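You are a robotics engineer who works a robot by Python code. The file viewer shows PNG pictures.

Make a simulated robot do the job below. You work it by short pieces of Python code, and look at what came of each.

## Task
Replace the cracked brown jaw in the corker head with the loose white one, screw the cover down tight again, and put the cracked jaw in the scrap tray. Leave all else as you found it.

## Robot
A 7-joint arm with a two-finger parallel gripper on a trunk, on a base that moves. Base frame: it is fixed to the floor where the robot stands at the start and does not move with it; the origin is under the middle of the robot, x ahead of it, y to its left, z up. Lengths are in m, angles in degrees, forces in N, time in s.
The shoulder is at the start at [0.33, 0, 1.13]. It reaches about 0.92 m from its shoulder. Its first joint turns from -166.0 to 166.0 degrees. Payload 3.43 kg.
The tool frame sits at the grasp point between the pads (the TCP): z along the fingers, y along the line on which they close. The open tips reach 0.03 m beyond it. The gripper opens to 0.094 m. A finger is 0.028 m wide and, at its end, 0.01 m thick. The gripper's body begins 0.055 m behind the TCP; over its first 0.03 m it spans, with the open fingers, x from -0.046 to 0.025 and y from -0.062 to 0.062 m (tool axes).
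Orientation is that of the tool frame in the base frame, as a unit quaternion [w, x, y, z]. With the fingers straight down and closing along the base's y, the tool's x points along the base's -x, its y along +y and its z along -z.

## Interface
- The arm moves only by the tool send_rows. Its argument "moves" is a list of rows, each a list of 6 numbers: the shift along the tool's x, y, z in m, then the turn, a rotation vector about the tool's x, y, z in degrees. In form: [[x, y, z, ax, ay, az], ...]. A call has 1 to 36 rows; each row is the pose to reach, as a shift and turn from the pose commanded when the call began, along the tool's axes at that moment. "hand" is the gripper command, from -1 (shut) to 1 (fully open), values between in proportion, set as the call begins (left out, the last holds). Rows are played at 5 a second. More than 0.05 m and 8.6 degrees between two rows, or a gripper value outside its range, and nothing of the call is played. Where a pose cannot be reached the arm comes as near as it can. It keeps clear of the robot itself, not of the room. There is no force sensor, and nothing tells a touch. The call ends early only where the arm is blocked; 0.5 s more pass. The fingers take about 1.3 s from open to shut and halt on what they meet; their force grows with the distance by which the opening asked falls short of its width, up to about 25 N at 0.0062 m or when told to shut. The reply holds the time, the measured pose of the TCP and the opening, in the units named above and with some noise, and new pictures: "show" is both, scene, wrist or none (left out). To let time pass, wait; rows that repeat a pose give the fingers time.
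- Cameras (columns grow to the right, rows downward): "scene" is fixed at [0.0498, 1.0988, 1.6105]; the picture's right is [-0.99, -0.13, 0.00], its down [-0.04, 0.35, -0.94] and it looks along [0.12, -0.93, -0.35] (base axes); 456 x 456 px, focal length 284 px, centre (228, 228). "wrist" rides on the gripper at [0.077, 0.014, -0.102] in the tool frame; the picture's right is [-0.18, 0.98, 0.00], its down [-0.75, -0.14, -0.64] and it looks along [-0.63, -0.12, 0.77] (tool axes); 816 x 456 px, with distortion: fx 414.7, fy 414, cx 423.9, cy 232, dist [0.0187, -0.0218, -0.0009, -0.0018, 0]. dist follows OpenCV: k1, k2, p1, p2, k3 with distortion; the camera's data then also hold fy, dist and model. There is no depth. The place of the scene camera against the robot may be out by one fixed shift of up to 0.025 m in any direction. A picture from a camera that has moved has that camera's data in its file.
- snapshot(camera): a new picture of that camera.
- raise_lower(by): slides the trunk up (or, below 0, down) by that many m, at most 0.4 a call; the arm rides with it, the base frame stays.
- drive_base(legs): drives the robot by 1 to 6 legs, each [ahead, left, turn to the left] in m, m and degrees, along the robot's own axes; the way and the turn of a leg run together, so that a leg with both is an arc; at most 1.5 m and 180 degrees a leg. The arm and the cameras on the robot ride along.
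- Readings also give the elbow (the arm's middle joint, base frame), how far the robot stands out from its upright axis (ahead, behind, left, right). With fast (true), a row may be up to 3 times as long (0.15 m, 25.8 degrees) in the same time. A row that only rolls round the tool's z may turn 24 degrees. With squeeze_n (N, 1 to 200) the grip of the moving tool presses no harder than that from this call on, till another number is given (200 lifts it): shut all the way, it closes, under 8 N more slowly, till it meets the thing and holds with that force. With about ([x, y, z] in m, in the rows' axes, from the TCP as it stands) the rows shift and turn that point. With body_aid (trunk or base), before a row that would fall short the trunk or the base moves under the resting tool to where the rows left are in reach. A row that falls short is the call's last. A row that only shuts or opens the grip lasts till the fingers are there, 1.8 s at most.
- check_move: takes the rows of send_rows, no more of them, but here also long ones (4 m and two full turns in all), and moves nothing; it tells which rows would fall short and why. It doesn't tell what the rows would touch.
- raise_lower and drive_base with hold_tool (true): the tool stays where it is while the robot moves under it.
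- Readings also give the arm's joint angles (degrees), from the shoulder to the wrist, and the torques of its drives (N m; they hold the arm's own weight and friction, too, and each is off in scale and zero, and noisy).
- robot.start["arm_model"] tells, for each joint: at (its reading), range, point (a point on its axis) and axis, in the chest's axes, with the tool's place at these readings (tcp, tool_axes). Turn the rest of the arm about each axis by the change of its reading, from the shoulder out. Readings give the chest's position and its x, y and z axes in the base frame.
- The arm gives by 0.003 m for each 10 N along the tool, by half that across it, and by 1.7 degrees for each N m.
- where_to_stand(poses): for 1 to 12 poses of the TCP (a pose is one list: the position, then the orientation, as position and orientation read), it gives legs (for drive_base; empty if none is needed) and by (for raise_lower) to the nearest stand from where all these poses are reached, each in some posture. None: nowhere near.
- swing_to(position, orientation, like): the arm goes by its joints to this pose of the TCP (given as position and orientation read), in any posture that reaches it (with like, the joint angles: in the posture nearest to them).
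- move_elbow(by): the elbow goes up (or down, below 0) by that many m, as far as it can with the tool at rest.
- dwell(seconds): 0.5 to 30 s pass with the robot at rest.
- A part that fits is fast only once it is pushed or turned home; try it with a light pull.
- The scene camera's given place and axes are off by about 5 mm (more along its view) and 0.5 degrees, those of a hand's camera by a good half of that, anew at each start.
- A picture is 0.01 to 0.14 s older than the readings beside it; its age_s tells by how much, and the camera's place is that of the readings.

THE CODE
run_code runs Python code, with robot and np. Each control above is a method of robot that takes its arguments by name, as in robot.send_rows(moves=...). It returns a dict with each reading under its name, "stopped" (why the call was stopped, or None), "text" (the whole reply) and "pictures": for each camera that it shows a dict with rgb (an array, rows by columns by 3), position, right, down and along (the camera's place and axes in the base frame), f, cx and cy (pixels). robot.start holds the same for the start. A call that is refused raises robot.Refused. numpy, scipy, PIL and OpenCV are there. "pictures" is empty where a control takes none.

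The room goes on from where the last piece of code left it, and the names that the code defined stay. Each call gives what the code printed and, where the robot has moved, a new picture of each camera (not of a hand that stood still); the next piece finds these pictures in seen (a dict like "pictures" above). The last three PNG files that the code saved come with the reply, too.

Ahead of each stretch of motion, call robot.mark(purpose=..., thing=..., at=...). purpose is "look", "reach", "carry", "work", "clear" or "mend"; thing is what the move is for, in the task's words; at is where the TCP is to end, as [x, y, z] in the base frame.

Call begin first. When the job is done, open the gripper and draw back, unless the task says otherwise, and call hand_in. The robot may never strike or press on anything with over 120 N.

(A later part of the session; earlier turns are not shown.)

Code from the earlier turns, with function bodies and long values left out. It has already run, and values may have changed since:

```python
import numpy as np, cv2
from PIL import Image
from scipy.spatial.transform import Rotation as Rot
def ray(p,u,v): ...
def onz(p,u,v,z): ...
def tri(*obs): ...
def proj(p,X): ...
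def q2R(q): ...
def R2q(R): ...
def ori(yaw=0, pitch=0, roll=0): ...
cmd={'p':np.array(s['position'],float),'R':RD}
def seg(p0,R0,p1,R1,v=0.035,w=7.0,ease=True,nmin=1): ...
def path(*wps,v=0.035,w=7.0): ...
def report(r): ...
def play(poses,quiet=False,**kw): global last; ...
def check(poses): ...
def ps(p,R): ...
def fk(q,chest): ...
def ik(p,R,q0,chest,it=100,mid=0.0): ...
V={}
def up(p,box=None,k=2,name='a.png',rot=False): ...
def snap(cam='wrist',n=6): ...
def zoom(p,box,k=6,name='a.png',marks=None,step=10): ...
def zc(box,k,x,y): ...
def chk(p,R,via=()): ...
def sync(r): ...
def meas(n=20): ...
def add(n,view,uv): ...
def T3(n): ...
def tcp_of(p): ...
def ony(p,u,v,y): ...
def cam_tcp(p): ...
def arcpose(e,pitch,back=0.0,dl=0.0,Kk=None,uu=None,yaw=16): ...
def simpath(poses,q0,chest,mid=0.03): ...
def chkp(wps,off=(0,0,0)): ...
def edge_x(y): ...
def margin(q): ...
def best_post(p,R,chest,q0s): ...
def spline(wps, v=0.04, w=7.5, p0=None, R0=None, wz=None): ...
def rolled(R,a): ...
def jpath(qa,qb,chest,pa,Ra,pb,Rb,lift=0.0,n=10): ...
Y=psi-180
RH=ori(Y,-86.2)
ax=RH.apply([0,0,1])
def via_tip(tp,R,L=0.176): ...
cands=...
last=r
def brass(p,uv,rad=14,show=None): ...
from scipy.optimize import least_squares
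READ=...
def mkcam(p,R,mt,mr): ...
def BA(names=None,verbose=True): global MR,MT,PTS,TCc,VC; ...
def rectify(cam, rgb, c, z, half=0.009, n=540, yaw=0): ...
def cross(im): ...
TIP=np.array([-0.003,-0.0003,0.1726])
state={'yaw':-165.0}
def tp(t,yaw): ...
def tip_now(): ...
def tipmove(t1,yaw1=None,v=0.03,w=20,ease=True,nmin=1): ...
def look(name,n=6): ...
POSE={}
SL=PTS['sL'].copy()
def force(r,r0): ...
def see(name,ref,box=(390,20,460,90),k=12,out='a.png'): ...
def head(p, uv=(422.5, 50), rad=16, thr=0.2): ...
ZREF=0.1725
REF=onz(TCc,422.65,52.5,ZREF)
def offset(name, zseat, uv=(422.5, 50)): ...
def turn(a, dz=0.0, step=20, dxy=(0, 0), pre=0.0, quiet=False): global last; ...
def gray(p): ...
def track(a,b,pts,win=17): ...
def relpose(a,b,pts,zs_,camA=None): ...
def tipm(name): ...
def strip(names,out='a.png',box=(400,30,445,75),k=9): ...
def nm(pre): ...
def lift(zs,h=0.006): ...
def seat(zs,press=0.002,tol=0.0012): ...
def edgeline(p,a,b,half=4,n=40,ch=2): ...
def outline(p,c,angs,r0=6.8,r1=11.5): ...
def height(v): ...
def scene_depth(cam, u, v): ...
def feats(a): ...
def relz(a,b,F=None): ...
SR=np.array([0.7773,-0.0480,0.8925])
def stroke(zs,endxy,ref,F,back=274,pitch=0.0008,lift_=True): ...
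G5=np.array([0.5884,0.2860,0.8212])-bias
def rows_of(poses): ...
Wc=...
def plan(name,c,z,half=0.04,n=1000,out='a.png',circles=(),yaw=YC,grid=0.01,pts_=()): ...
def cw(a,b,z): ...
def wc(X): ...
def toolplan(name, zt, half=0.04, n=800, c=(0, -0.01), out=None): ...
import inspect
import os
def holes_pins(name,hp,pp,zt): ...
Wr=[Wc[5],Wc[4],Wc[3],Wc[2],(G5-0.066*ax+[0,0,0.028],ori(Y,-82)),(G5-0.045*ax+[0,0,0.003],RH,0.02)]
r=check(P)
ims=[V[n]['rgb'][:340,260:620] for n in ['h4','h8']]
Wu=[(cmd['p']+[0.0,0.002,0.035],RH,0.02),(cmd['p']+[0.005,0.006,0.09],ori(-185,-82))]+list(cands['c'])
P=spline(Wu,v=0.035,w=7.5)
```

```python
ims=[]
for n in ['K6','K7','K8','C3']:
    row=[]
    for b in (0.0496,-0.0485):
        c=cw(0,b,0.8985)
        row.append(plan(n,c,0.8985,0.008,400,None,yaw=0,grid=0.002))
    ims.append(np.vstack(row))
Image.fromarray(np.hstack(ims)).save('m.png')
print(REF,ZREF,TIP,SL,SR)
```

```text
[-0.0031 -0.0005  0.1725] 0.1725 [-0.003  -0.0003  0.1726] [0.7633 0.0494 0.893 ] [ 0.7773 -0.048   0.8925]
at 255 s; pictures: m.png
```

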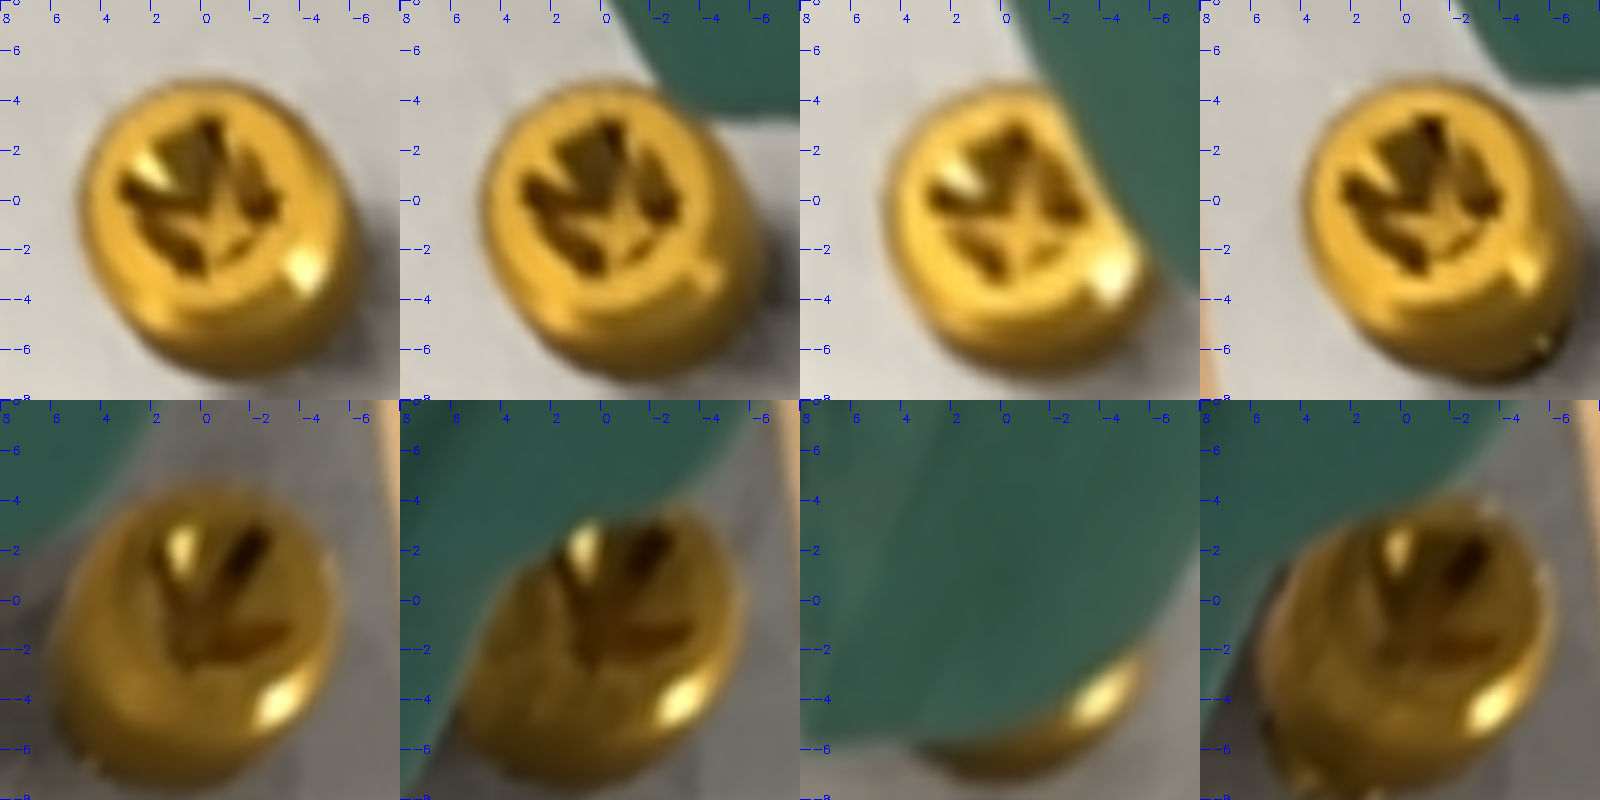

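```python
robot.mark(purpose='carry',thing='screwdriver to the left cover screw',at=[0.7635,0.049,1.076])
SLx=np.array([0.7630,0.0500])
Wu=[(cmd['p']+[0.0,0.002,0.035],RH,0.02),(cmd['p']+[0.005,0.006,0.09],ori(-185,-82))]+list(cands['c'][:3])+[tp([SLx[0],SLx[1],0.93],-125)]
P=spline(Wu,v=0.035,w=7.5);print(len(P));r=check(P)
if 'every row' in r['text']:
    r=play(P);state['yaw']=-125
    if not r['stopped']:
        turn(240,dz=-0.026,step=22)
        look('M1',6);print(tipm('M1'))
        zoom(V['M1'],(392,25,452,85),14,'z.png',marks=[(422.9,53.7)])
```

```text
21
every row is in reach
t 259.8 pos [0.7647, 0.0503, 1.1006] err [-0.2665 -1.9854 -2.    ] rot err [-0.0487 -0.1545 -0.2301] open 0.0336 stopped None
  q [-77.1, 68.8, 97.0, 129.3, -69.1, -97.9, 73.3] tq [1.05, 12.6, -8.47, 3.29, -0.76, 0.08, 0.03] elbow [0.5867, 0.3273, 1.2717] chest [0.4727, 0.0013, 1.4105]
Traceback (most recent call last):
  File "code121", line 8, in <module>
    turn(240,dz=-0.026,step=22)
    ~~~~^^^^^^^^^^^^^^^^^^^^^^^
  File "code63", line 9, in turn
    r=robot.send_rows(moves=rows,about=[float(x) for x in TIP])
Refused: row 2 steps farther than a row can; nothing moved
at 260 s; pictures: scene, wrist
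```

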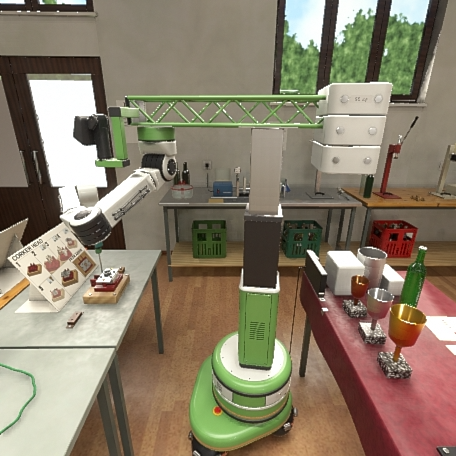

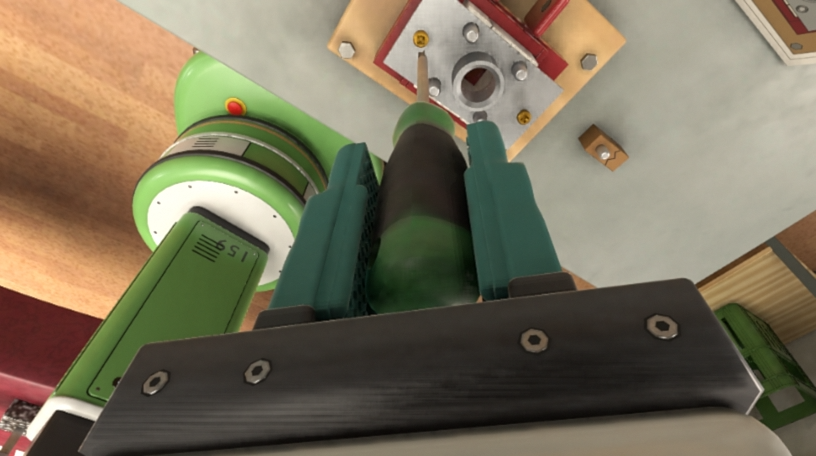

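```python
look('M0',8)
for n in ['M0','h8','h4','u69','u65']: print(n,tipm(n) if n in POSE else None)
ims=[]
for n in ['h4','M0','h8','h5','u69']:
    zoom(V[n],(408,40,438,115),10,'t.png',marks=[(422.9,53.7)]);ims.append(np.array(Image.open('t.png')))
os.remove('t.png')
Image.fromarray(np.hstack(ims)).save('z.png')
# shift of the handle in the picture between the two grips
def shiftpx(a,b,box):
    A=gray(V[a]).astype(np.float32)[box[1]:box[3],box[0]:box[2]];B=gray(V[b]).astype(np.float32)[box[1]:box[3],box[0]:box[2]]
    w=np.eye(2,3,dtype=np.float32);cc,w=cv2.findTransformECC(A,B,w,cv2.MOTION_TRANSLATION,(3,200,1e-6),None,1);return w[:,2].round(2),round(cc,3)
for box in [(385,190,470,300),(398,108,450,150)]:
    print(shiftpx('h4','h8',box),shiftpx('L10','M0',box))
```

```text
M0 [0.7629 0.0489 0.9278]
h8 [0.7571 0.2544 0.8062]
h4 [0.7574 0.2534 0.839 ]
u69 [ 0.7754 -0.0469  0.9023]
u65 [ 0.7766 -0.048   0.9039]
(array([0.51, 1.76], dtype=float32), 0.998) (array([-0.06, -1.39], dtype=float32), 0.942)
(array([-0.03,  0.59], dtype=float32), 0.997) (array([-1.29,  1.05], dtype=float32), 0.942)
at 260 s; pictures: z.png
```

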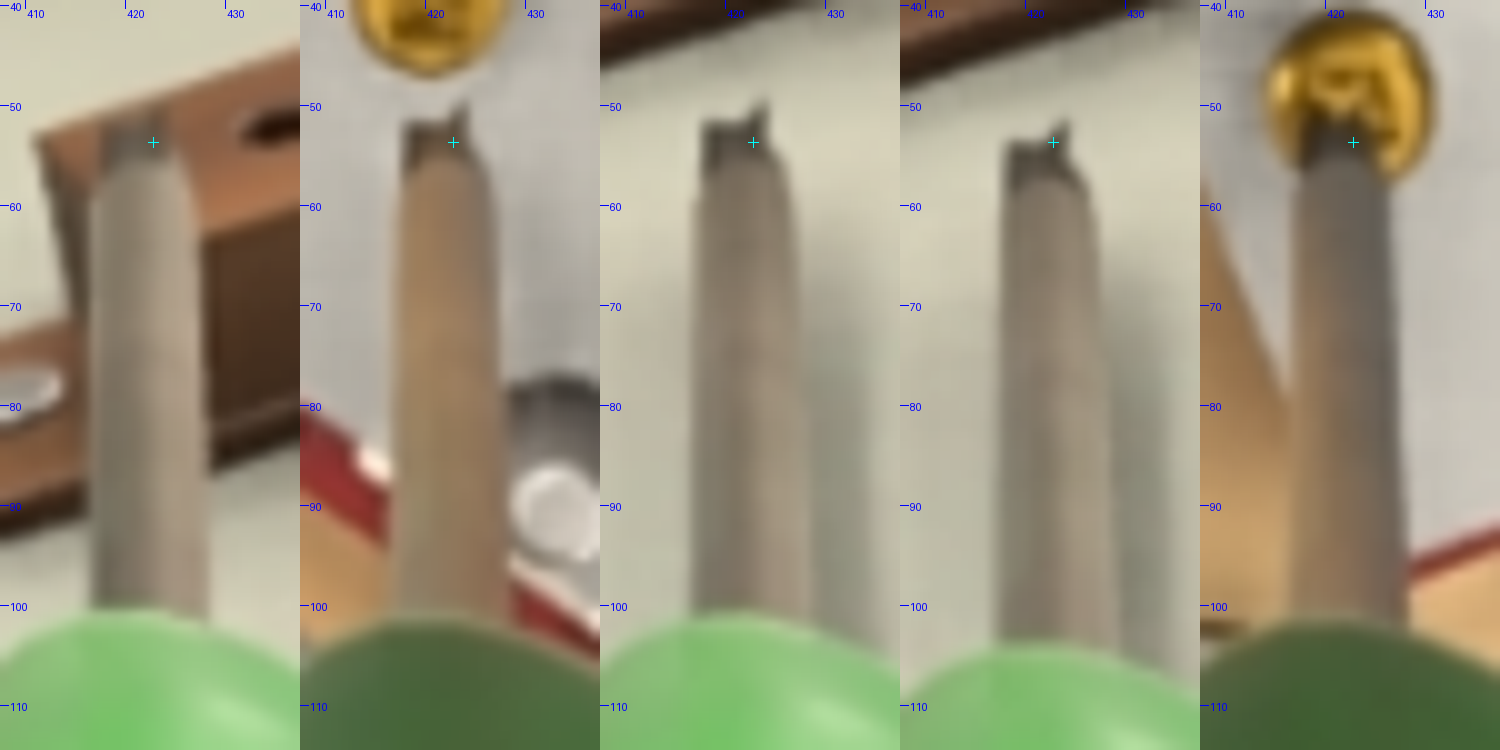

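```python
robot.mark(purpose='reach',thing='left cover screw',at=[0.762,0.052,1.069])
try: turn(240,dz=-0.012,step=22)
except robot.Refused as e: print(e);turn(240,dz=0,step=22)
t=tip_now()
play(tipmove([t[0],t[1],0.904],None,v=0.007))
look('M1',6);print(tipm('M1'));dv=offset('M1',0.896)
zoom(V['M1'],(392,25,452,85),14,'z.png',marks=[(422.9,53.7)])
```

```text
t 262.6 pos [0.7624, 0.0461, 1.0901] err [-1.596  -1.0543 -0.5   ] rot err [-0.0966  0.0615  0.0664] open 0.0336 stopped None
  q [-78.1, 62.5, 95.7, 129.5, -65.0, -102.9, -164.8] tq [1.46, 11.88, -8.11, 3.39, -0.8, 0.02, -0.01] elbow [0.5789, 0.3141, 1.238] chest [0.4727, 0.0012, 1.4105]
t 263.6 pos [0.761, 0.0469, 1.077] err [-2.996  -0.2543  0.4   ] rot err [-0.1582 -0.0351 -0.0918] open 0.0336 stopped None
  q [-79.1, 61.7, 97.5, 128.9, -63.2, -101.8, -163.6] tq [1.42, 11.57, -7.9, 3.7, -0.79, -0.02, -0.07] elbow [0.5709, 0.3132, 1.2316] chest [0.4728, 0.0012, 1.4101]
[0.7609 0.0489 0.9045]
M1 head px (array([421.94,  47.26]), np.float64(15.88)) h mm 8.5 shift mm [ 0.48 -0.14  0.  ]
at 264 s; pictures: scene, wrist, z.png
```

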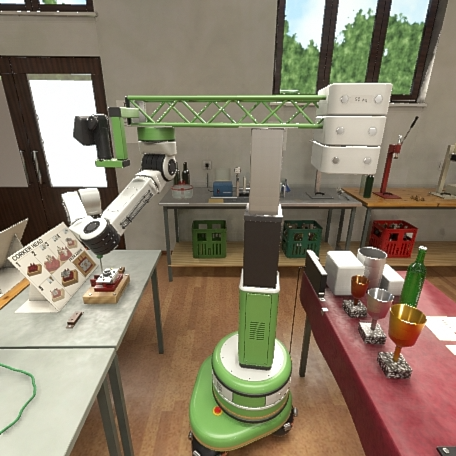

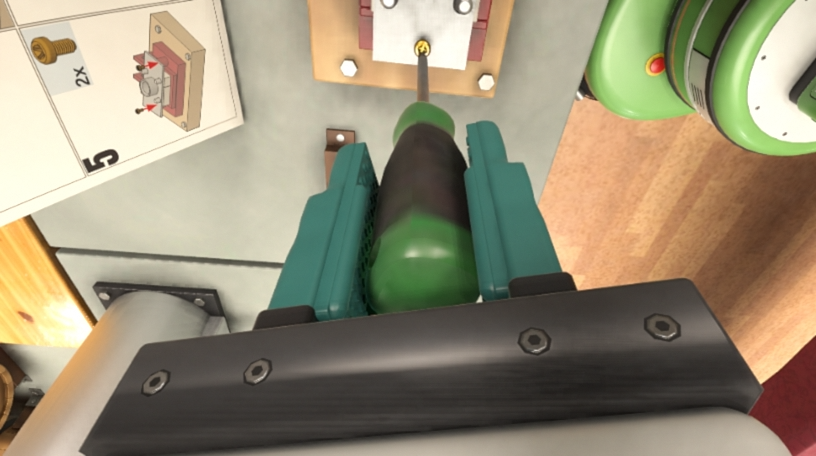

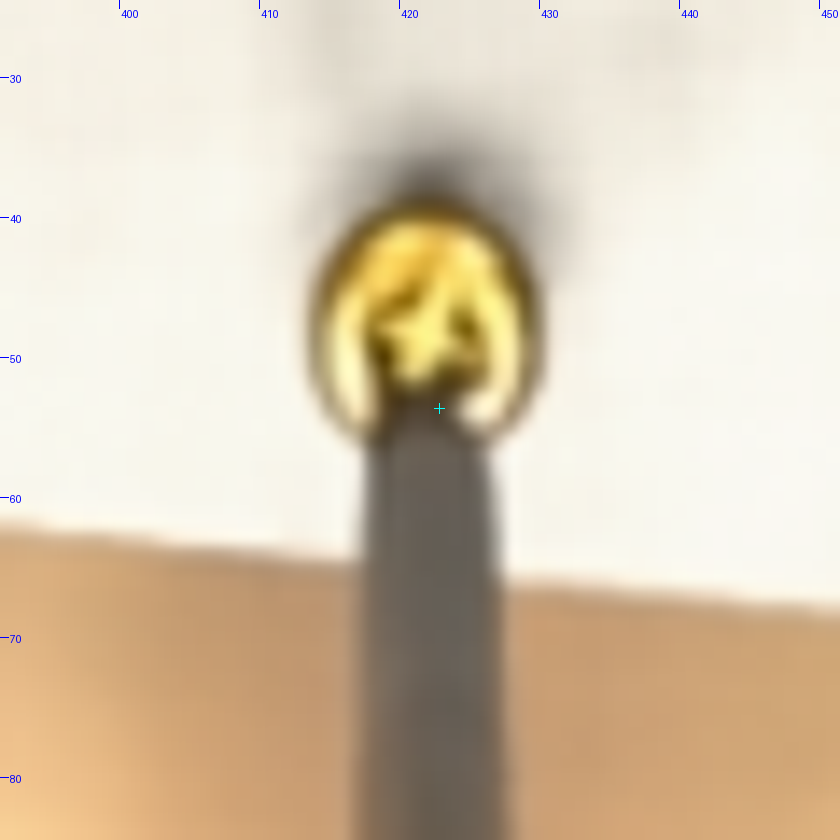

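```python
robot.mark(purpose='work',thing='left cover screw: screw it down',at=[0.762,0.047,1.065])
ns,ok=seat(0.896);print(ns,ok)
def yawof(n):
    x=POSE[n][1].apply([1,0,0]);return (np.degrees(np.arctan2(x[1],x[0]))+360)%360-180
for n in V:
    if n in POSE and n[0] in 'Lse' and n not in('sd1','sd2','sd3'): print(n,round(yawof(n)),tipm(n),end=' | ')
zoom(V[ns[-1]],(392,25,452,85),14,'z.png',marks=[(422.9,53.7)])
```

```text
a70 head px (array([421.94,  47.14]), np.float64(15.88)) h mm 8.5 shift mm [ 0.5  -0.21  0.  ]
s71 head px (array([422.25,  51.99]), np.float64(16.5)) h mm 0.0 shift mm [0.19 0.13 0.  ]
s71 tip [0.7632 0.0492 0.8964] F 5.5
['a70', 's71'] True
L2 136 [0.7635 0.0505 0.9003] | L3 136 [0.7623 0.0497 0.8922] | L4 176 [0.7638 0.0487 0.8931] | L5 -44 [0.7627 0.0502 0.8935] | L6 121 [0.7622 0.0495 0.8942] | L7 121 [0.7626 0.0489 0.9009] | L8 -149 [0.7633 0.0478 0.8949] | L9 -149 [0.7622 0.0495 0.8967] | L10 -149 [0.7632 0.0487 0.8933] | L11 121 [0.763  0.0487 0.8939] | s23 141 [0.7618 0.0487 0.896 ] | e24 121 [0.7621 0.0492 0.8949] | s27 -153 [0.7624 0.0488 0.8946] | e28 121 [0.762  0.049  0.8961] | s31 -153 [0.7626 0.05   0.896 ] | e32 121 [0.7622 0.0491 0.896 ] | s35 -153 [0.7623 0.0494 0.8965] | e36 121 [0.7621 0.049  0.8958] | s39 -153 [0.762  0.0497 0.8967] | e40 121 [0.7618 0.0487 0.8966] | s43 -153 [0.7624 0.0501 0.8963] | e44 121 [0.7627 0.0492 0.8968] | s47 130 [ 0.7772 -0.0484  0.8928] | e48 102 [ 0.7759 -0.0474  0.8935] | s51 -172 [ 0.7771 -0.0479  0.8935] | e52 102 [ 0.776  -0.0475  0.8935] | s55 -172 [ 0.7771 -0.0481  0.8943] | e56 102 [ 0.7766 -0.0477  0.8945] | s59 -172 [ 0.7763 -0.0475  0.8947] | e60 102 [ 0.7757 -0.0482  0.8967] | s63 -172 [ 0.7763 -0.0483  0.8958] | e64 102 [ 0.7761 -0.0471  0.8958] | s67 -172 [ 0.7768 -0.0477  0.896 ] |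 e68 -2 [ 0.7762 -0.0467  0.896 ] | s71 115 [0.7632 0.0492 0.8964] |
at 265 s; pictures: scene, wrist, z.png
```

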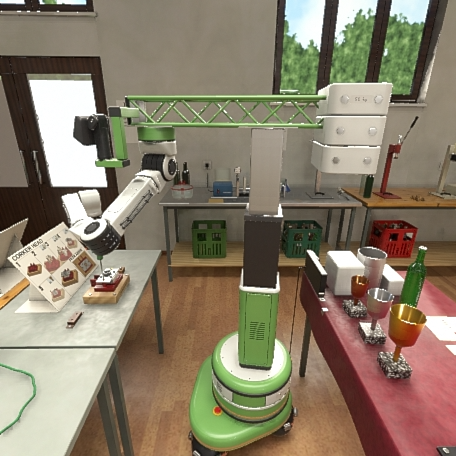

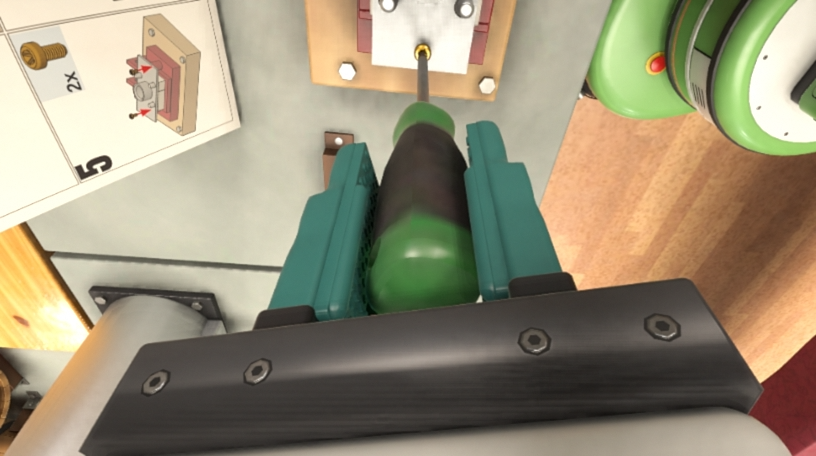

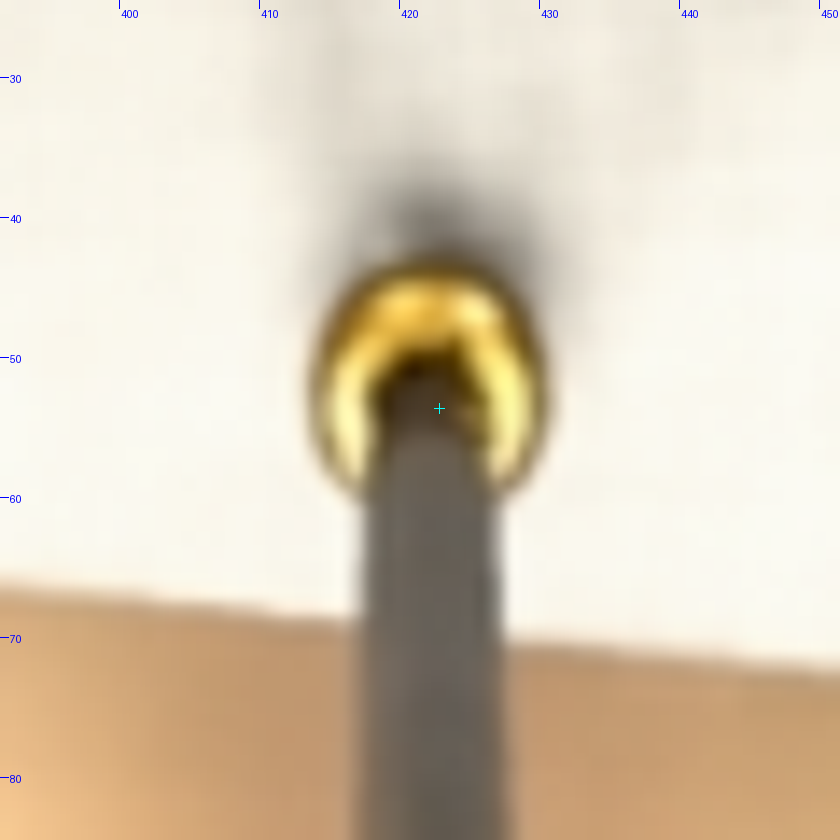

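```python
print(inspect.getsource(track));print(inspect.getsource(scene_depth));print(tip_now())
f0=last
turn(-274,dz=-0.0006)
n=nm('e');look(n,6);print(n,tipm(n),head(V[n]),force(last,f0))
F43=feats('s43');print('vs s43',relz('s43',n,F43))
F44=feats('e44');print('s71 vs e44',relz('e44','s71',F44))
zoom(V[n],(392,25,452,85),14,'z.png',marks=[(422.9,53.7)])
```

```text
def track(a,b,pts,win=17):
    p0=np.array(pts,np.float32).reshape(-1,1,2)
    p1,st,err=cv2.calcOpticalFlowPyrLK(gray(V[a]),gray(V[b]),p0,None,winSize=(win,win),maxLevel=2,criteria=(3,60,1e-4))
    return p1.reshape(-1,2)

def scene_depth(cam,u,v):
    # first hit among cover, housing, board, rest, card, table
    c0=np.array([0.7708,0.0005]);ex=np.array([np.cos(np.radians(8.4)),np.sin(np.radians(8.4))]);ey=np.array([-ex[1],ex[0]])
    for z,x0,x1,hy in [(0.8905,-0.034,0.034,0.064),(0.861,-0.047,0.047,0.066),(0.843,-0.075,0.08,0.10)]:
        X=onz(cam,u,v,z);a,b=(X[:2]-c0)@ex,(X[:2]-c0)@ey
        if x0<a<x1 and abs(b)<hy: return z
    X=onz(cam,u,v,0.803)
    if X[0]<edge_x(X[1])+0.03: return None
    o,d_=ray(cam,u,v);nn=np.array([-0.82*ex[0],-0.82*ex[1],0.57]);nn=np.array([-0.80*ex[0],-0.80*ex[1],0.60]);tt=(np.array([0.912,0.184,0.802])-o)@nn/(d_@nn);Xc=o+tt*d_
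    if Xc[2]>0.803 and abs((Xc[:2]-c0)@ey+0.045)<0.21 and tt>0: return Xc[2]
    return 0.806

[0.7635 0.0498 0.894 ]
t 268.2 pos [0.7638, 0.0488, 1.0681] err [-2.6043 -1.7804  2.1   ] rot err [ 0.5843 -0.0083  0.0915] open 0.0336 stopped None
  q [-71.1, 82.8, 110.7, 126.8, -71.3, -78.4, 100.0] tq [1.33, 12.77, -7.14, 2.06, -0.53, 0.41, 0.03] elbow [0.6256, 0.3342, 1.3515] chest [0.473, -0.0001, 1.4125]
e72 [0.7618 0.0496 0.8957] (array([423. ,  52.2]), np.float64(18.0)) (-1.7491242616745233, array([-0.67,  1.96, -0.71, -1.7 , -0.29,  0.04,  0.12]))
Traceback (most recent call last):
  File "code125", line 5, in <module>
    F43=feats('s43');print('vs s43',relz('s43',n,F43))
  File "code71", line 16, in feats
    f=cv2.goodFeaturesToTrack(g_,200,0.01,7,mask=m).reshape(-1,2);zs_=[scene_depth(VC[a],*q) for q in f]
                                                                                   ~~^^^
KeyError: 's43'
at 268 s; pictures: scene, wrist
```

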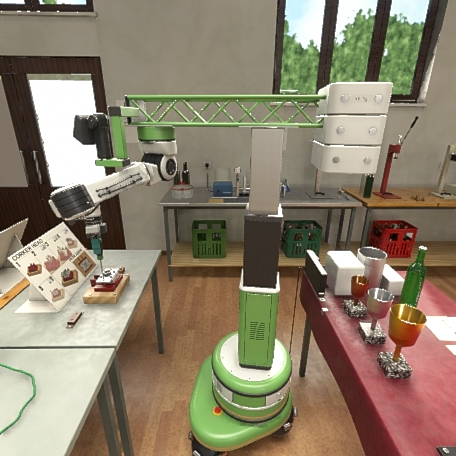

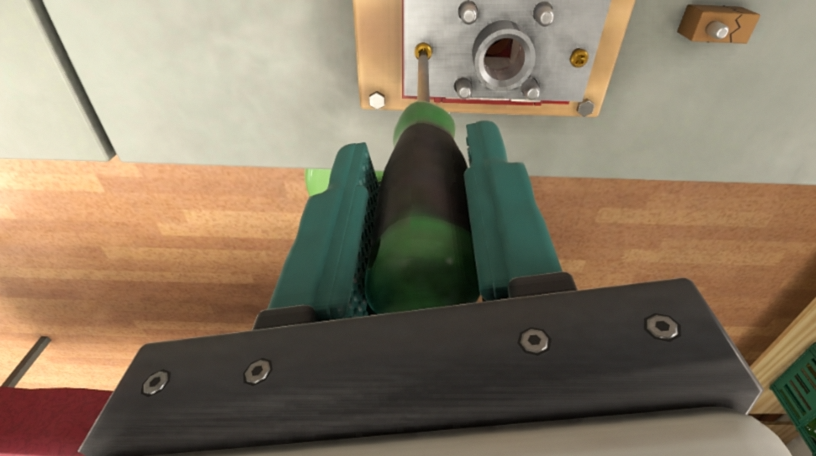

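```python
for n_ in POSE:
    if n_ not in VC: VC[n_]=mkcam(*POSE[n_],MT,MR)
FC={}
def relz2(a,b,z0=0.85):
    if a not in FC:
        f,zs_=feats(a);X=np.array([onz(VC[a],u,v,z) for (u,v),z in zip(f,zs_)])
        gu,gv=np.meshgrid(np.linspace(0,815,52),np.linspace(0,455,29));G=np.array([onz(VC[a],u,v,z0) for u,v in zip(gu.ravel(),gv.ravel())])
        FC[a]=(f,X,G)
    f,X,G=FC[a]
    from scipy.interpolate import RectBivariateSpline as RB
    uv=proj(VC[b],G).reshape(29,52,2);su=RB(np.linspace(0,455,29),np.linspace(0,815,52),uv[...,0]);sv=RB(np.linspace(0,455,29),np.linspace(0,815,52),uv[...,1])
    mu,mv=su(np.arange(456),np.arange(816)).astype(np.float32),sv(np.arange(456),np.arange(816)).astype(np.float32)
    Bw=cv2.remap(gray(V[b]),mu,mv,cv2.INTER_CUBIC);A=gray(V[a]);p0=f.astype(np.float32).reshape(-1,1,2)
    p1,st,_=cv2.calcOpticalFlowPyrLK(A,Bw,p0,None,winSize=(13,13),maxLevel=2,criteria=(3,60,1e-4))
    pb,st2,_=cv2.calcOpticalFlowPyrLK(Bw,A,p1,None,winSize=(13,13),maxLevel=2,criteria=(3,60,1e-4))
    p1=p1.reshape(-1,2);q=np.stack([su.ev(p1[:,1],p1[:,0]),sv.ev(p1[:,1],p1[:,0])],1)
    k=(np.linalg.norm(pb.reshape(-1,2)-f,axis=1)<0.3)&(q[:,0]>7)&(q[:,0]<808)&(q[:,1]>7)&(q[:,1]<448)&(np.linalg.norm(q-proj(VC[b],X),axis=1)<5)
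    p,R=POSE[b];fn=lambda x:(proj(mkcam(p+x[:3],Rot.from_rotvec(x[3:])*R,MT,MR),X[k])-q[k]).ravel()
    sol=least_squares(fn,np.zeros(6),x_scale=1e-3,loss='cauchy',f_scale=0.1);pa,Ra=POSE[a]
    d=(p+sol.x[:3]+(Rot.from_rotvec(sol.x[3:])*R).apply(TIP)-pa-Ra.apply(TIP))*1000
    return d.round(2),int(k.sum()),round(float(np.median(np.abs(sol.fun))),2)
for b in ['L3','L6','L11','e24','e28','e32','e36','e40','s71']: print('e44->',b,relz2('e44',b))
for b in ['L10','s27','s31','s35','s39','e72']: print('s43->',b,relz2('s43',b))
```

```text
e44-> L3 (array([ 0.63, -0.49, -4.17]), 38, 0.12)
e44-> L6 (array([ 0.29, -0.49, -3.13]), 118, 0.13)
e44-> L11 (array([-0.03, -0.64, -2.45]), 119, 0.08)
e44-> e24 (array([-0.3 , -0.38, -1.57]), 65, 0.09)
e44-> e28 (array([-0.26, -0.31, -1.16]), 117, 0.09)
e44-> e32 (array([-0.1 , -0.54, -0.09]), 125, 0.07)
e44-> e36 (array([ 0.16, -0.68,  0.06]), 136, 0.08)
e44-> e40 (array([-0.51, -0.83, -0.18]), 120, 0.07)
e44-> s71 (array([-0.38, -0.21, -0.98]), 106, 0.09)
s43-> L10 (array([ 0.57, -0.17, -3.22]), 62, 0.28)
s43-> s27 (array([-0.02, -0.49, -1.16]), 61, 0.16)
s43-> s31 (array([ 0.27, -0.33, -0.28]), 69, 0.14)
s43-> s35 (array([ 0.38, -0.51, -0.16]), 70, 0.16)
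s43-> s39 (array([ 0.  , -0.27,  0.69]), 69, 0.17)
s43-> e72 (array([-1.47, -0.79, -2.42]), 33, 0.79)
at 268 s; pictures: none, as the robot has not moved
```

```python
LOG=[]
def rewind(zs,startxy,back=274):
    u_,hd=lift(zs,0.007);offset(u_,zs)
    turn(back,0,step=22,dxy=np.array(startxy)-tip_now()[:2],quiet=True)
    ns,ok=seat(zs);return ns[-1],ok
def cw_(deg,zs,endxy=None,ref=None,step=20):
    f0=last
    turn(-deg,dz=-0.0008*deg/360,dxy=(0,0) if endxy is None else np.array(endxy)-tip_now()[:2],quiet=True,step=step)
    n=nm('e');look(n,6);zs-=0.0008*deg/360
    print('  ==',n,'yaw',round(state['yaw']),tipm(n),'head',head(V[n]),'tq7',last['joint torques'][6],'q',last['joint angles'],'open',last['opening'],'' if ref is None else relz2(ref,n))
    return n,zs
zs=0.8954
s_,ok=rewind(zs,(0.7637,0.0498));print(s_,ok,relz2('s71',s_))
if ok: e_,zs=cw_(274,zs,(0.7640,0.0505),'e72')
```

```text
u73 tip [0.7632 0.0468 0.9024] head (array([418.69,  49.86]), np.float64(17.38))
u73 head px (array([418.69,  49.86]), np.float64(17.38)) h mm 7.0 shift mm [-1.33  2.31  0.  ]
a74 head px (array([424.69,  51.  ]), np.float64(15.62)) h mm 6.7 shift mm [-1.66  1.09  0.  ]
s75 head px (array([422.62,  51.88]), np.float64(16.75)) h mm 0.0 shift mm [-0.02  0.01  0.  ]
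s75 tip [0.7627 0.0499 0.8955] F 4.6
s75 True (array([ 0.23,  0.45, -0.96]), 122, 0.12)
  == e76 yaw -159 [0.7623 0.0498 0.8947] head (array([423.5 ,  53.69]), np.float64(17.75)) tq7 0.01 q [-71.1, 84.0, 111.3, 126.9, -71.8, -76.8, 100.2] open 0.0336 (array([ 0.96,  0.66, -0.22]), 70, 0.18)
at 276 s; pictures: scene, wrist
```

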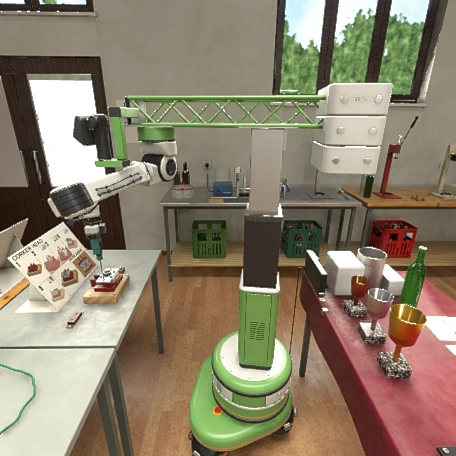

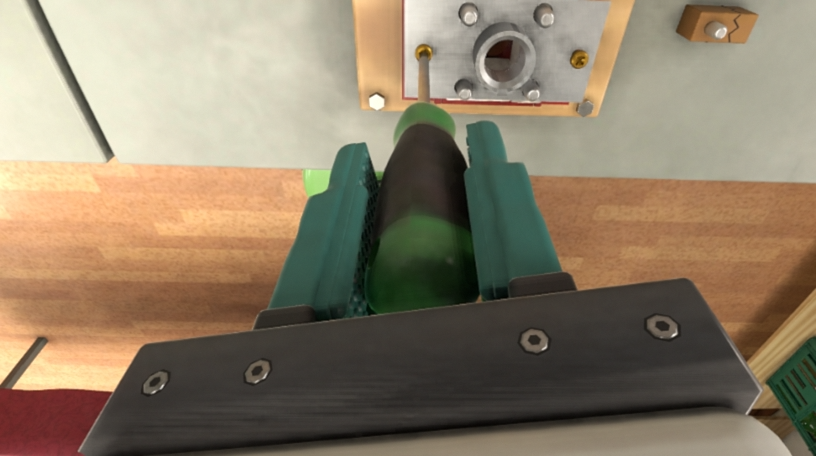

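```python
for i in range(2):
    s_,ok=rewind(zs,(0.7624,0.0506));print(s_,ok,relz2('s71',s_))
    if not ok: break
    e_,zs=cw_(274,zs,(0.7628,0.0515),'e72')
print(zs)
```

```text
u77 tip [0.763  0.0497 0.9009] head (array([421.94,  51.23]), np.float64(17.38))
u77 head px (array([421.94,  51.23]), np.float64(17.38)) h mm 6.1 shift mm [-1.51  0.16  0.  ]
a78 head px (array([422.06,  48.78]), np.float64(16.12)) h mm 6.6 shift mm [0.31 0.19 0.  ]
s79 head px (array([423.06,  52.42]), np.float64(16.38)) h mm 0.0 shift mm [-0.36  0.25  0.  ]
s79 tip [0.7621 0.0493 0.8948] F 4.4
s79 True (array([ 0.54,  0.18, -1.99]), 122, 0.11)
  == e80 yaw -159 [0.7638 0.05   0.8935] head (array([424.  ,  54.44]), np.float64(17.75)) tq7 -0.06 q [-71.8, 82.3, 110.6, 126.5, -71.1, -78.4, 100.9] open 0.0336 (array([ 1.2 ,  0.89, -1.52]), 72, 0.15)
u81 tip [0.7617 0.0492 0.8989] head (array([424.06,  48.5 ]), np.float64(17.62))
u81 head px (array([424.06,  48.5 ]), np.float64(17.62)) h mm 4.7 shift mm [ 0.77 -0.8   0.  ]
a82 head px (array([422.56,  49.04]), np.float64(16.38)) h mm 5.1 shift mm [ 0.07 -0.17  0.  ]
s83 head px (array([423.25,  53.36]), np.float64(16.5)) h mm 0.0 shift mm [-0.62  0.77  0.  ]
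s83 tip [0.7639 0.0482 0.8938] F 10.4
s83 True (array([ 0.83, -0.43, -2.64]), 130, 0.07)
  == e84 yaw -159 [0.7635 0.0509 0.8936] head (array([423.88,  55.05]), np.float64(17.5)) tq7 -0.05 q [-72.0, 83.2, 110.2, 127.2, -71.8, -78.0, 100.8] open 0.0336 (array([ 1.72,  1.1 , -2.11]), 73, 0.22)
0.8935733333333333
at 293 s; pictures: scene, wrist
```

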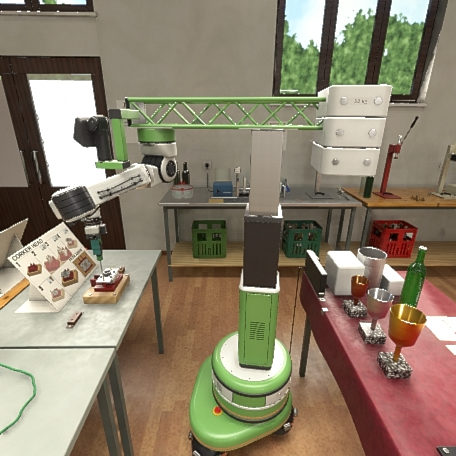

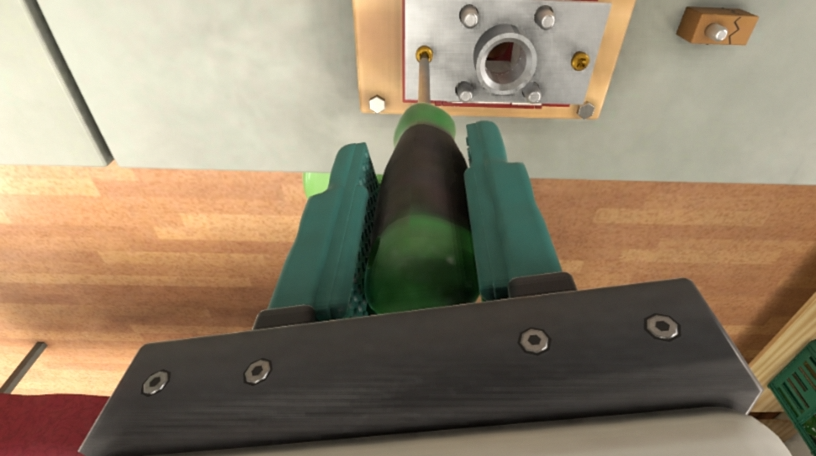

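```python
ims=[]
for n in ['M0','e72','e76','e80','e84','s71','s83']:
    zoom(V[n],(385,35,465,320),3,'t.png',marks=[(422.9,53.7),(422,101.5),(422,124),(420,218)],step=50);ims.append(np.array(Image.open('t.png')))
os.remove('t.png')
Image.fromarray(np.hstack(ims)).save('z.png')
for a,b in [('e72','e76'),('e72','e80'),('e72','e84'),('s71','s75'),('s71','s79'),('s71','s83')]:
    print(a,b,[shiftpx(a,b,box) for box in [(385,190,465,290),(402,112,446,150),(412,58,432,110)]])
```

```text
e72 e76 [(array([ 0.01, -0.96], dtype=float32), 0.993), (array([0.32, 0.54], dtype=float32), 0.978), (array([0.57, 1.52], dtype=float32), 0.984)]
e72 e80 [(array([ 0.19, -0.75], dtype=float32), 0.994), (array([0.44, 0.86], dtype=float32), 0.963), (array([0.75, 2.44], dtype=float32), 0.964)]
e72 e84 [(array([ 0.27, -1.06], dtype=float32), 0.993), (array([0.49, 1.1 ], dtype=float32), 0.963), (array([0.93, 3.46], dtype=float32), 0.956)]
s71 s75 [(array([-0.09,  0.32], dtype=float32), 0.994), (array([ 0.03, -0.13], dtype=float32), 0.993), (array([ 0.41, -0.2 ], dtype=float32), 0.922)]
s71 s79 [(array([-0.18, -0.09], dtype=float32), 0.997), (array([0.34, 0.23], dtype=float32), 0.982), (array([0.99, 0.8 ], dtype=float32), 0.992)]
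s71 s83 [(array([-0.27, -0.55], dtype=float32), 0.995), (array([0.36, 0.49], dtype=float32), 0.969), (array([1.12, 1.88], dtype=float32), 0.983)]
at 293 s; pictures: z.png
```

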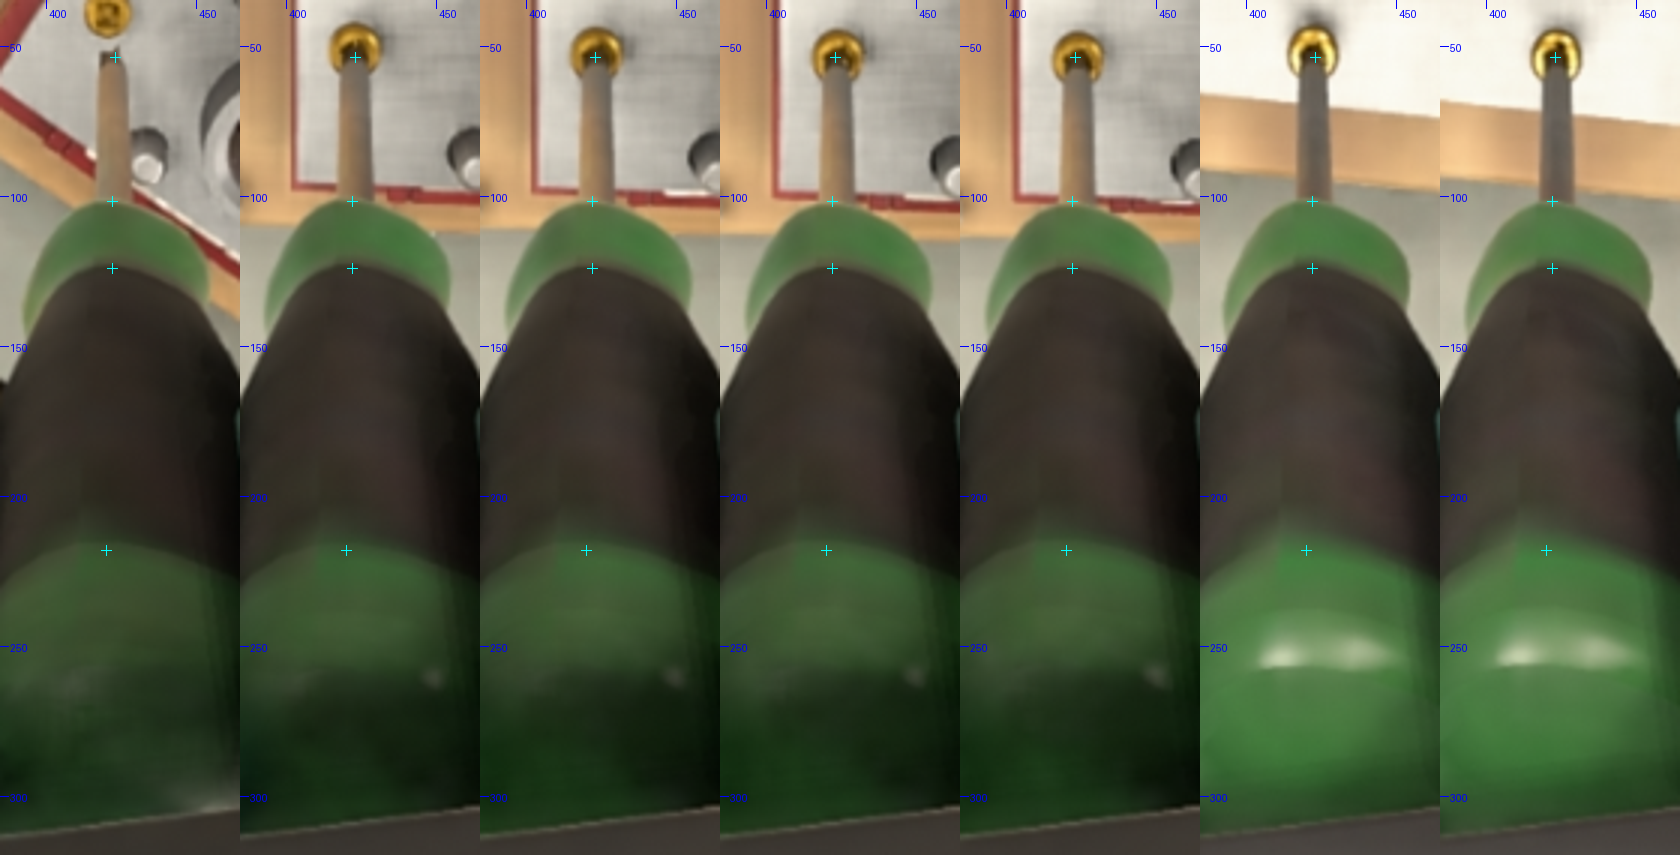

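```python
u_,hd=lift(zs,0.007)
ims=[]
for n in ['M0','u73',u_,'e84']:
    zoom(V[n],(405,38,440,115),10,'t.png',marks=[(422.9,53.7)]);ims.append(np.array(Image.open('t.png')))
os.remove('t.png')
Image.fromarray(np.hstack(ims)).save('z.png')
def shaft(n,rows=(62,80)):
    g_=V[n]['rgb'].astype(float);out=[]
    return None
print(shiftpx('u73',u_,(402,112,446,150)),shiftpx('u73',u_,(385,190,465,290)))
```

```text
u85 tip [0.763  0.0509 0.9006] head (array([423.81,  49.6 ]), np.float64(17.38))
(array([0.36, 1.05], dtype=float32), 0.982) (array([ 0.  , -1.22], dtype=float32), 0.994)
at 294 s; pictures: scene, wrist, z.png
```

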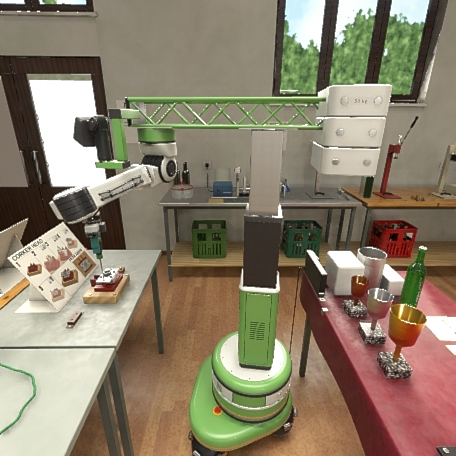

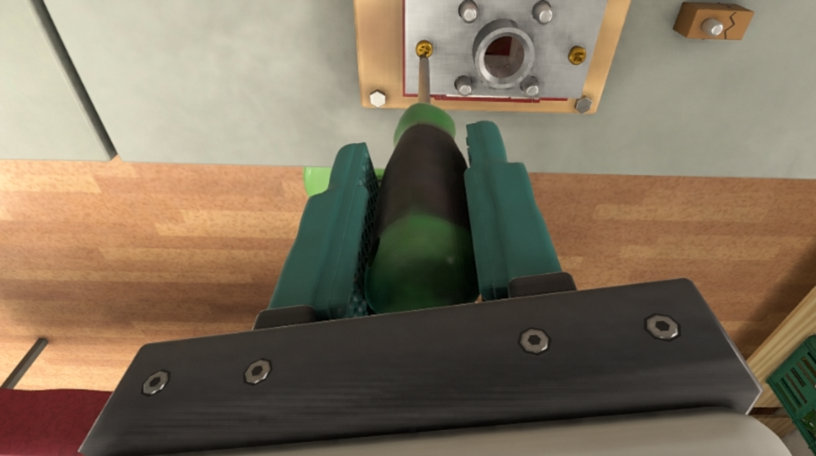

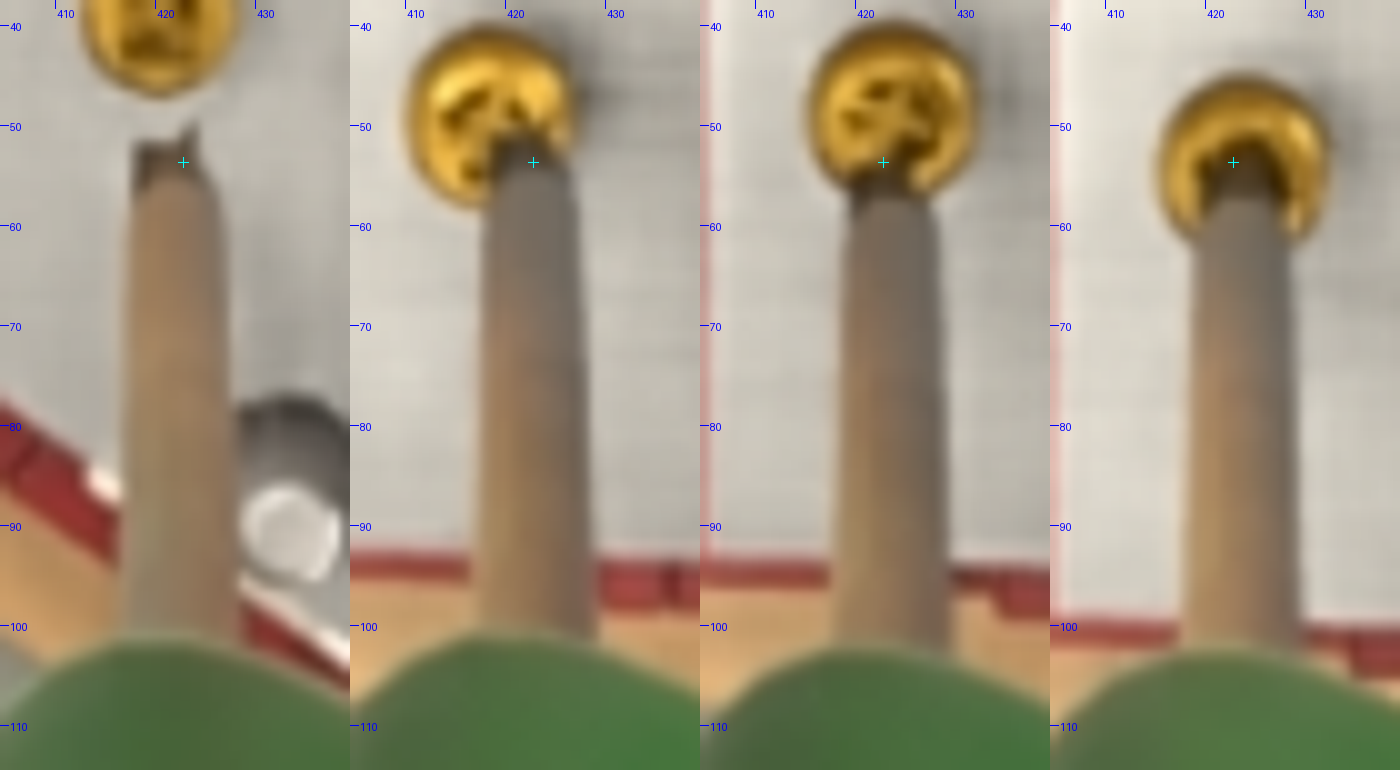

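```python
REF=onz(TCc,423.7,54.7,ZREF);TIP=np.array([REF[0]+0.0001,REF[1]+0.0002,0.1726]);print(REF,TIP,tip_now())
zs=0.8932
offset(u_,zs)
turn(274,0,step=22,dxy=np.array([0.7628,0.0505])-tip_now()[:2],quiet=True)
ns,ok=seat(zs);s_=ns[-1];print(s_,ok,relz2('s71',s_),last['joint torques'])
if ok: e_,zs=cw_(135,zs,(0.7630,0.0510))
```

```text
[-0.0049 -0.0002  0.1725] [-0.0048  0.      0.1726] [0.7612 0.0506 0.9006]
u85 head px (array([423.81,  49.6 ]), np.float64(17.38)) h mm 7.4 shift mm [0.88 0.08 0.  ]
a86 head px (array([422.81,  51.14]), np.float64(15.88)) h mm 6.6 shift mm [ 0.59 -0.03  0.  ]
s87 head px (array([423.81,  54.8 ]), np.float64(16.38)) h mm 0.0 shift mm [-0.08  0.04  0.  ]
s87 tip [0.7633 0.0495 0.894 ] F 12.0
s87 True (array([ 1.45, -1.31, -3.1 ]), 125, 0.09) [1.57, 10.55, -5.83, 2.49, 0.07, 0.27, 0.02]
  == e88 yaw -20 [0.7613 0.0499 0.8931] head (array([424.5 ,  57.42]), np.float64(17.5)) tq7 -0.03 q [-72.6, 83.1, 110.3, 127.9, -72.2, -78.6, -38.4] open 0.0336
at 300 s; pictures: scene, wrist
```

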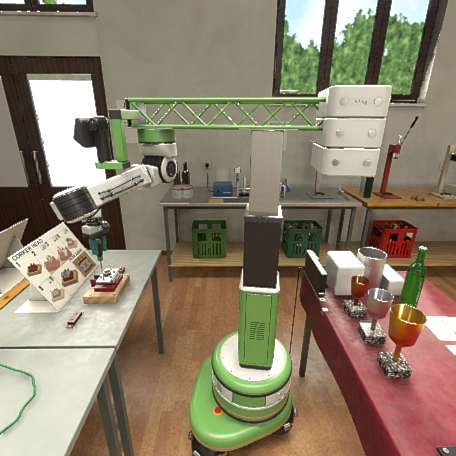

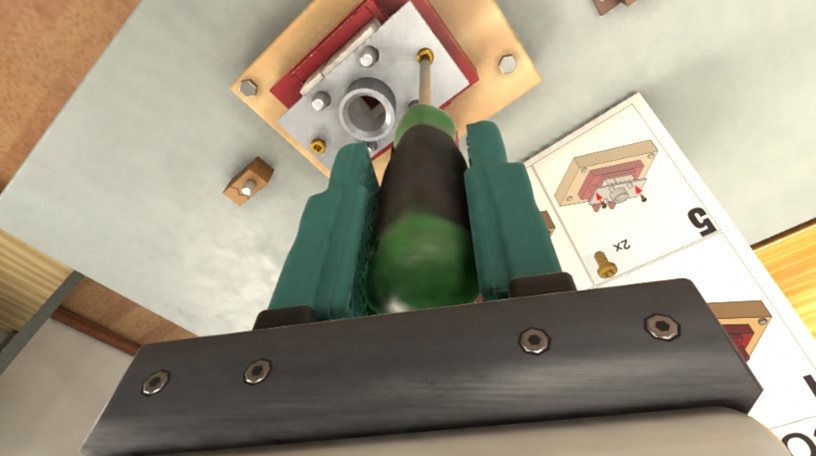

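```python
ims=[]
for n in ['L3','L6','s87','e88','L5']:
    zoom(V[n],(402,32,446,80),8,'t.png',marks=[(422.9,53.7)]);ims.append(np.array(Image.open('t.png')))
os.remove('t.png')
Image.fromarray(np.hstack(ims)).save('z.png')
print(relz2('L5','e88'),relz2('L6','s87'),relz2('L6','s71'),relz2('L3','s87'),relz2('L3','L6'))
print(tip_now(),last['joint torques'])
for n in ['s71','s75','s79','s83','s87','L3','L6','L11','e28','e32','e44']: print(n,READ.get(n),tipm(n))
```

```text
(array([-2.79,  1.31, -1.32]), 59, 0.23) (array([ 0.88, -0.96, -0.85]), 101, 0.08) (array([-0.62,  0.41,  2.21]), 94, 0.11) (array([ 0.26, -0.24, -1.22]), 28, 0.15) (array([ 0.2 ,  1.28, -1.84]), 38, 0.11)
[0.763  0.051  0.8909] [2.47, 13.49, -7.03, 1.57, -0.05, 0.48, -0.03]
s71 [0.7644, 0.0461, 1.0687] [0.7621 0.0507 0.8964]
s75 [0.7613, 0.0471, 1.0677] [0.7616 0.0515 0.8955]
s79 [0.7624, 0.0482, 1.0674] [0.761  0.0509 0.8947]
s83 [0.7643, 0.0468, 1.0667] [0.7629 0.0498 0.8938]
s87 [0.7646, 0.0469, 1.0666] [0.7633 0.0495 0.894 ]
L3 [0.7631, 0.0464, 1.0654] [0.7608 0.0507 0.8922]
L6 [0.7646, 0.0446, 1.0676] [0.761  0.0509 0.8943]
L11 [0.7635, 0.047, 1.0657] [0.7618 0.0501 0.8939]
e28 [0.7628, 0.0464, 1.0689] [0.7608 0.0504 0.8961]
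e32 [0.7638, 0.0466, 1.0695] [0.761  0.0505 0.896 ]
e44 [0.7643, 0.0474, 1.0686] [0.7615 0.0506 0.8968]
at 300 s; pictures: z.png
```

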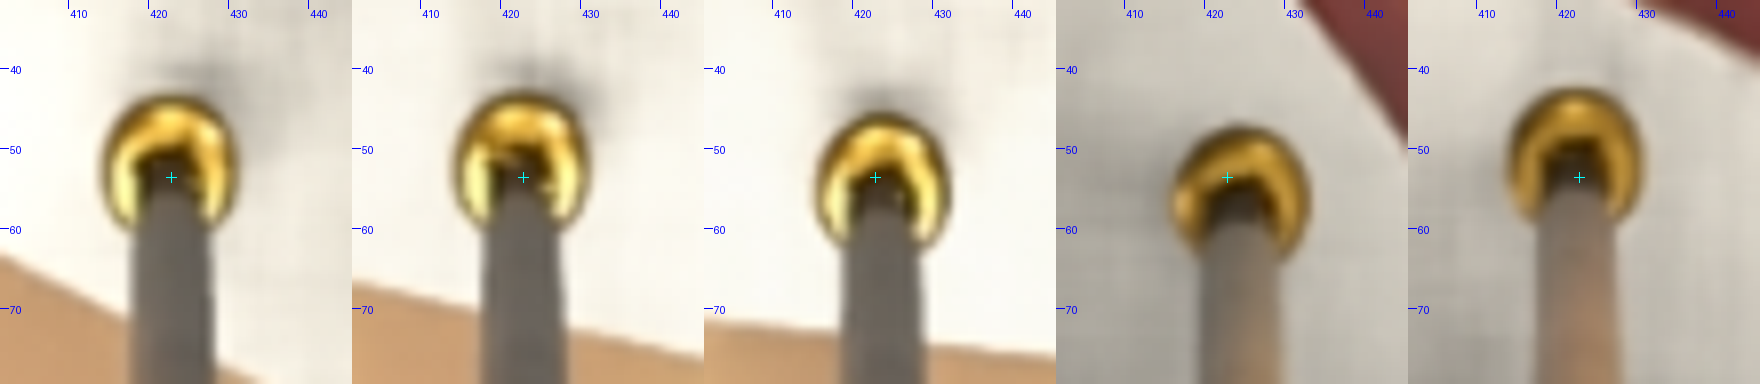

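```python
def tq(n=10):
    a=[];q=[]
    for i in range(n):
        r=robot.snapshot(camera='wrist')
        if 'joint torques' in r: a.append(r['joint torques']);q.append(r['joint angles'])
    return (np.mean(a,0).round(3),np.std(a,0).round(3),np.mean(q,0).round(2)) if a else list(r.keys())
print(tq())
TIP=np.array([-0.003,0.0,0.1726]);print(tip_now())
```

```text
['stopped', 'text', 'taken', 'pictures']
[0.7613 0.0516 0.8909]
at 300 s; pictures: none, as the robot has not moved
```

```python
zs=0.8929
def piece(deg,endxy,dz=None,step=15):
    t=tip_now();turn(-deg,dz=-0.001*deg/360 if dz is None else dz,dxy=np.array(endxy)-t[:2],quiet=True,step=step)
    n=nm('e');look(n,6)
    print('  ==',n,'yaw',round(state['yaw']),'meas',round(yawof(n),1),tipm(n),'head',head(V[n],(423,54)),'tq',last['joint torques'],'open',last['opening']);return n
n=piece(70,(0.7642,0.0508),dz=0)
zoom(V[n],(392,25,452,85),10,'z.png',marks=[(422.9,53.7)])
```

```text
== e89 yaw -90 meas -90.0 [0.7609 0.0515 0.8914] head (array([423.81,  54.56]), np.float64(16.62)) tq [1.78, 12.69, -7.73, 2.82, -0.56, 0.63, -0.06] open 0.0336
at 302 s; pictures: scene, wrist, z.png
```

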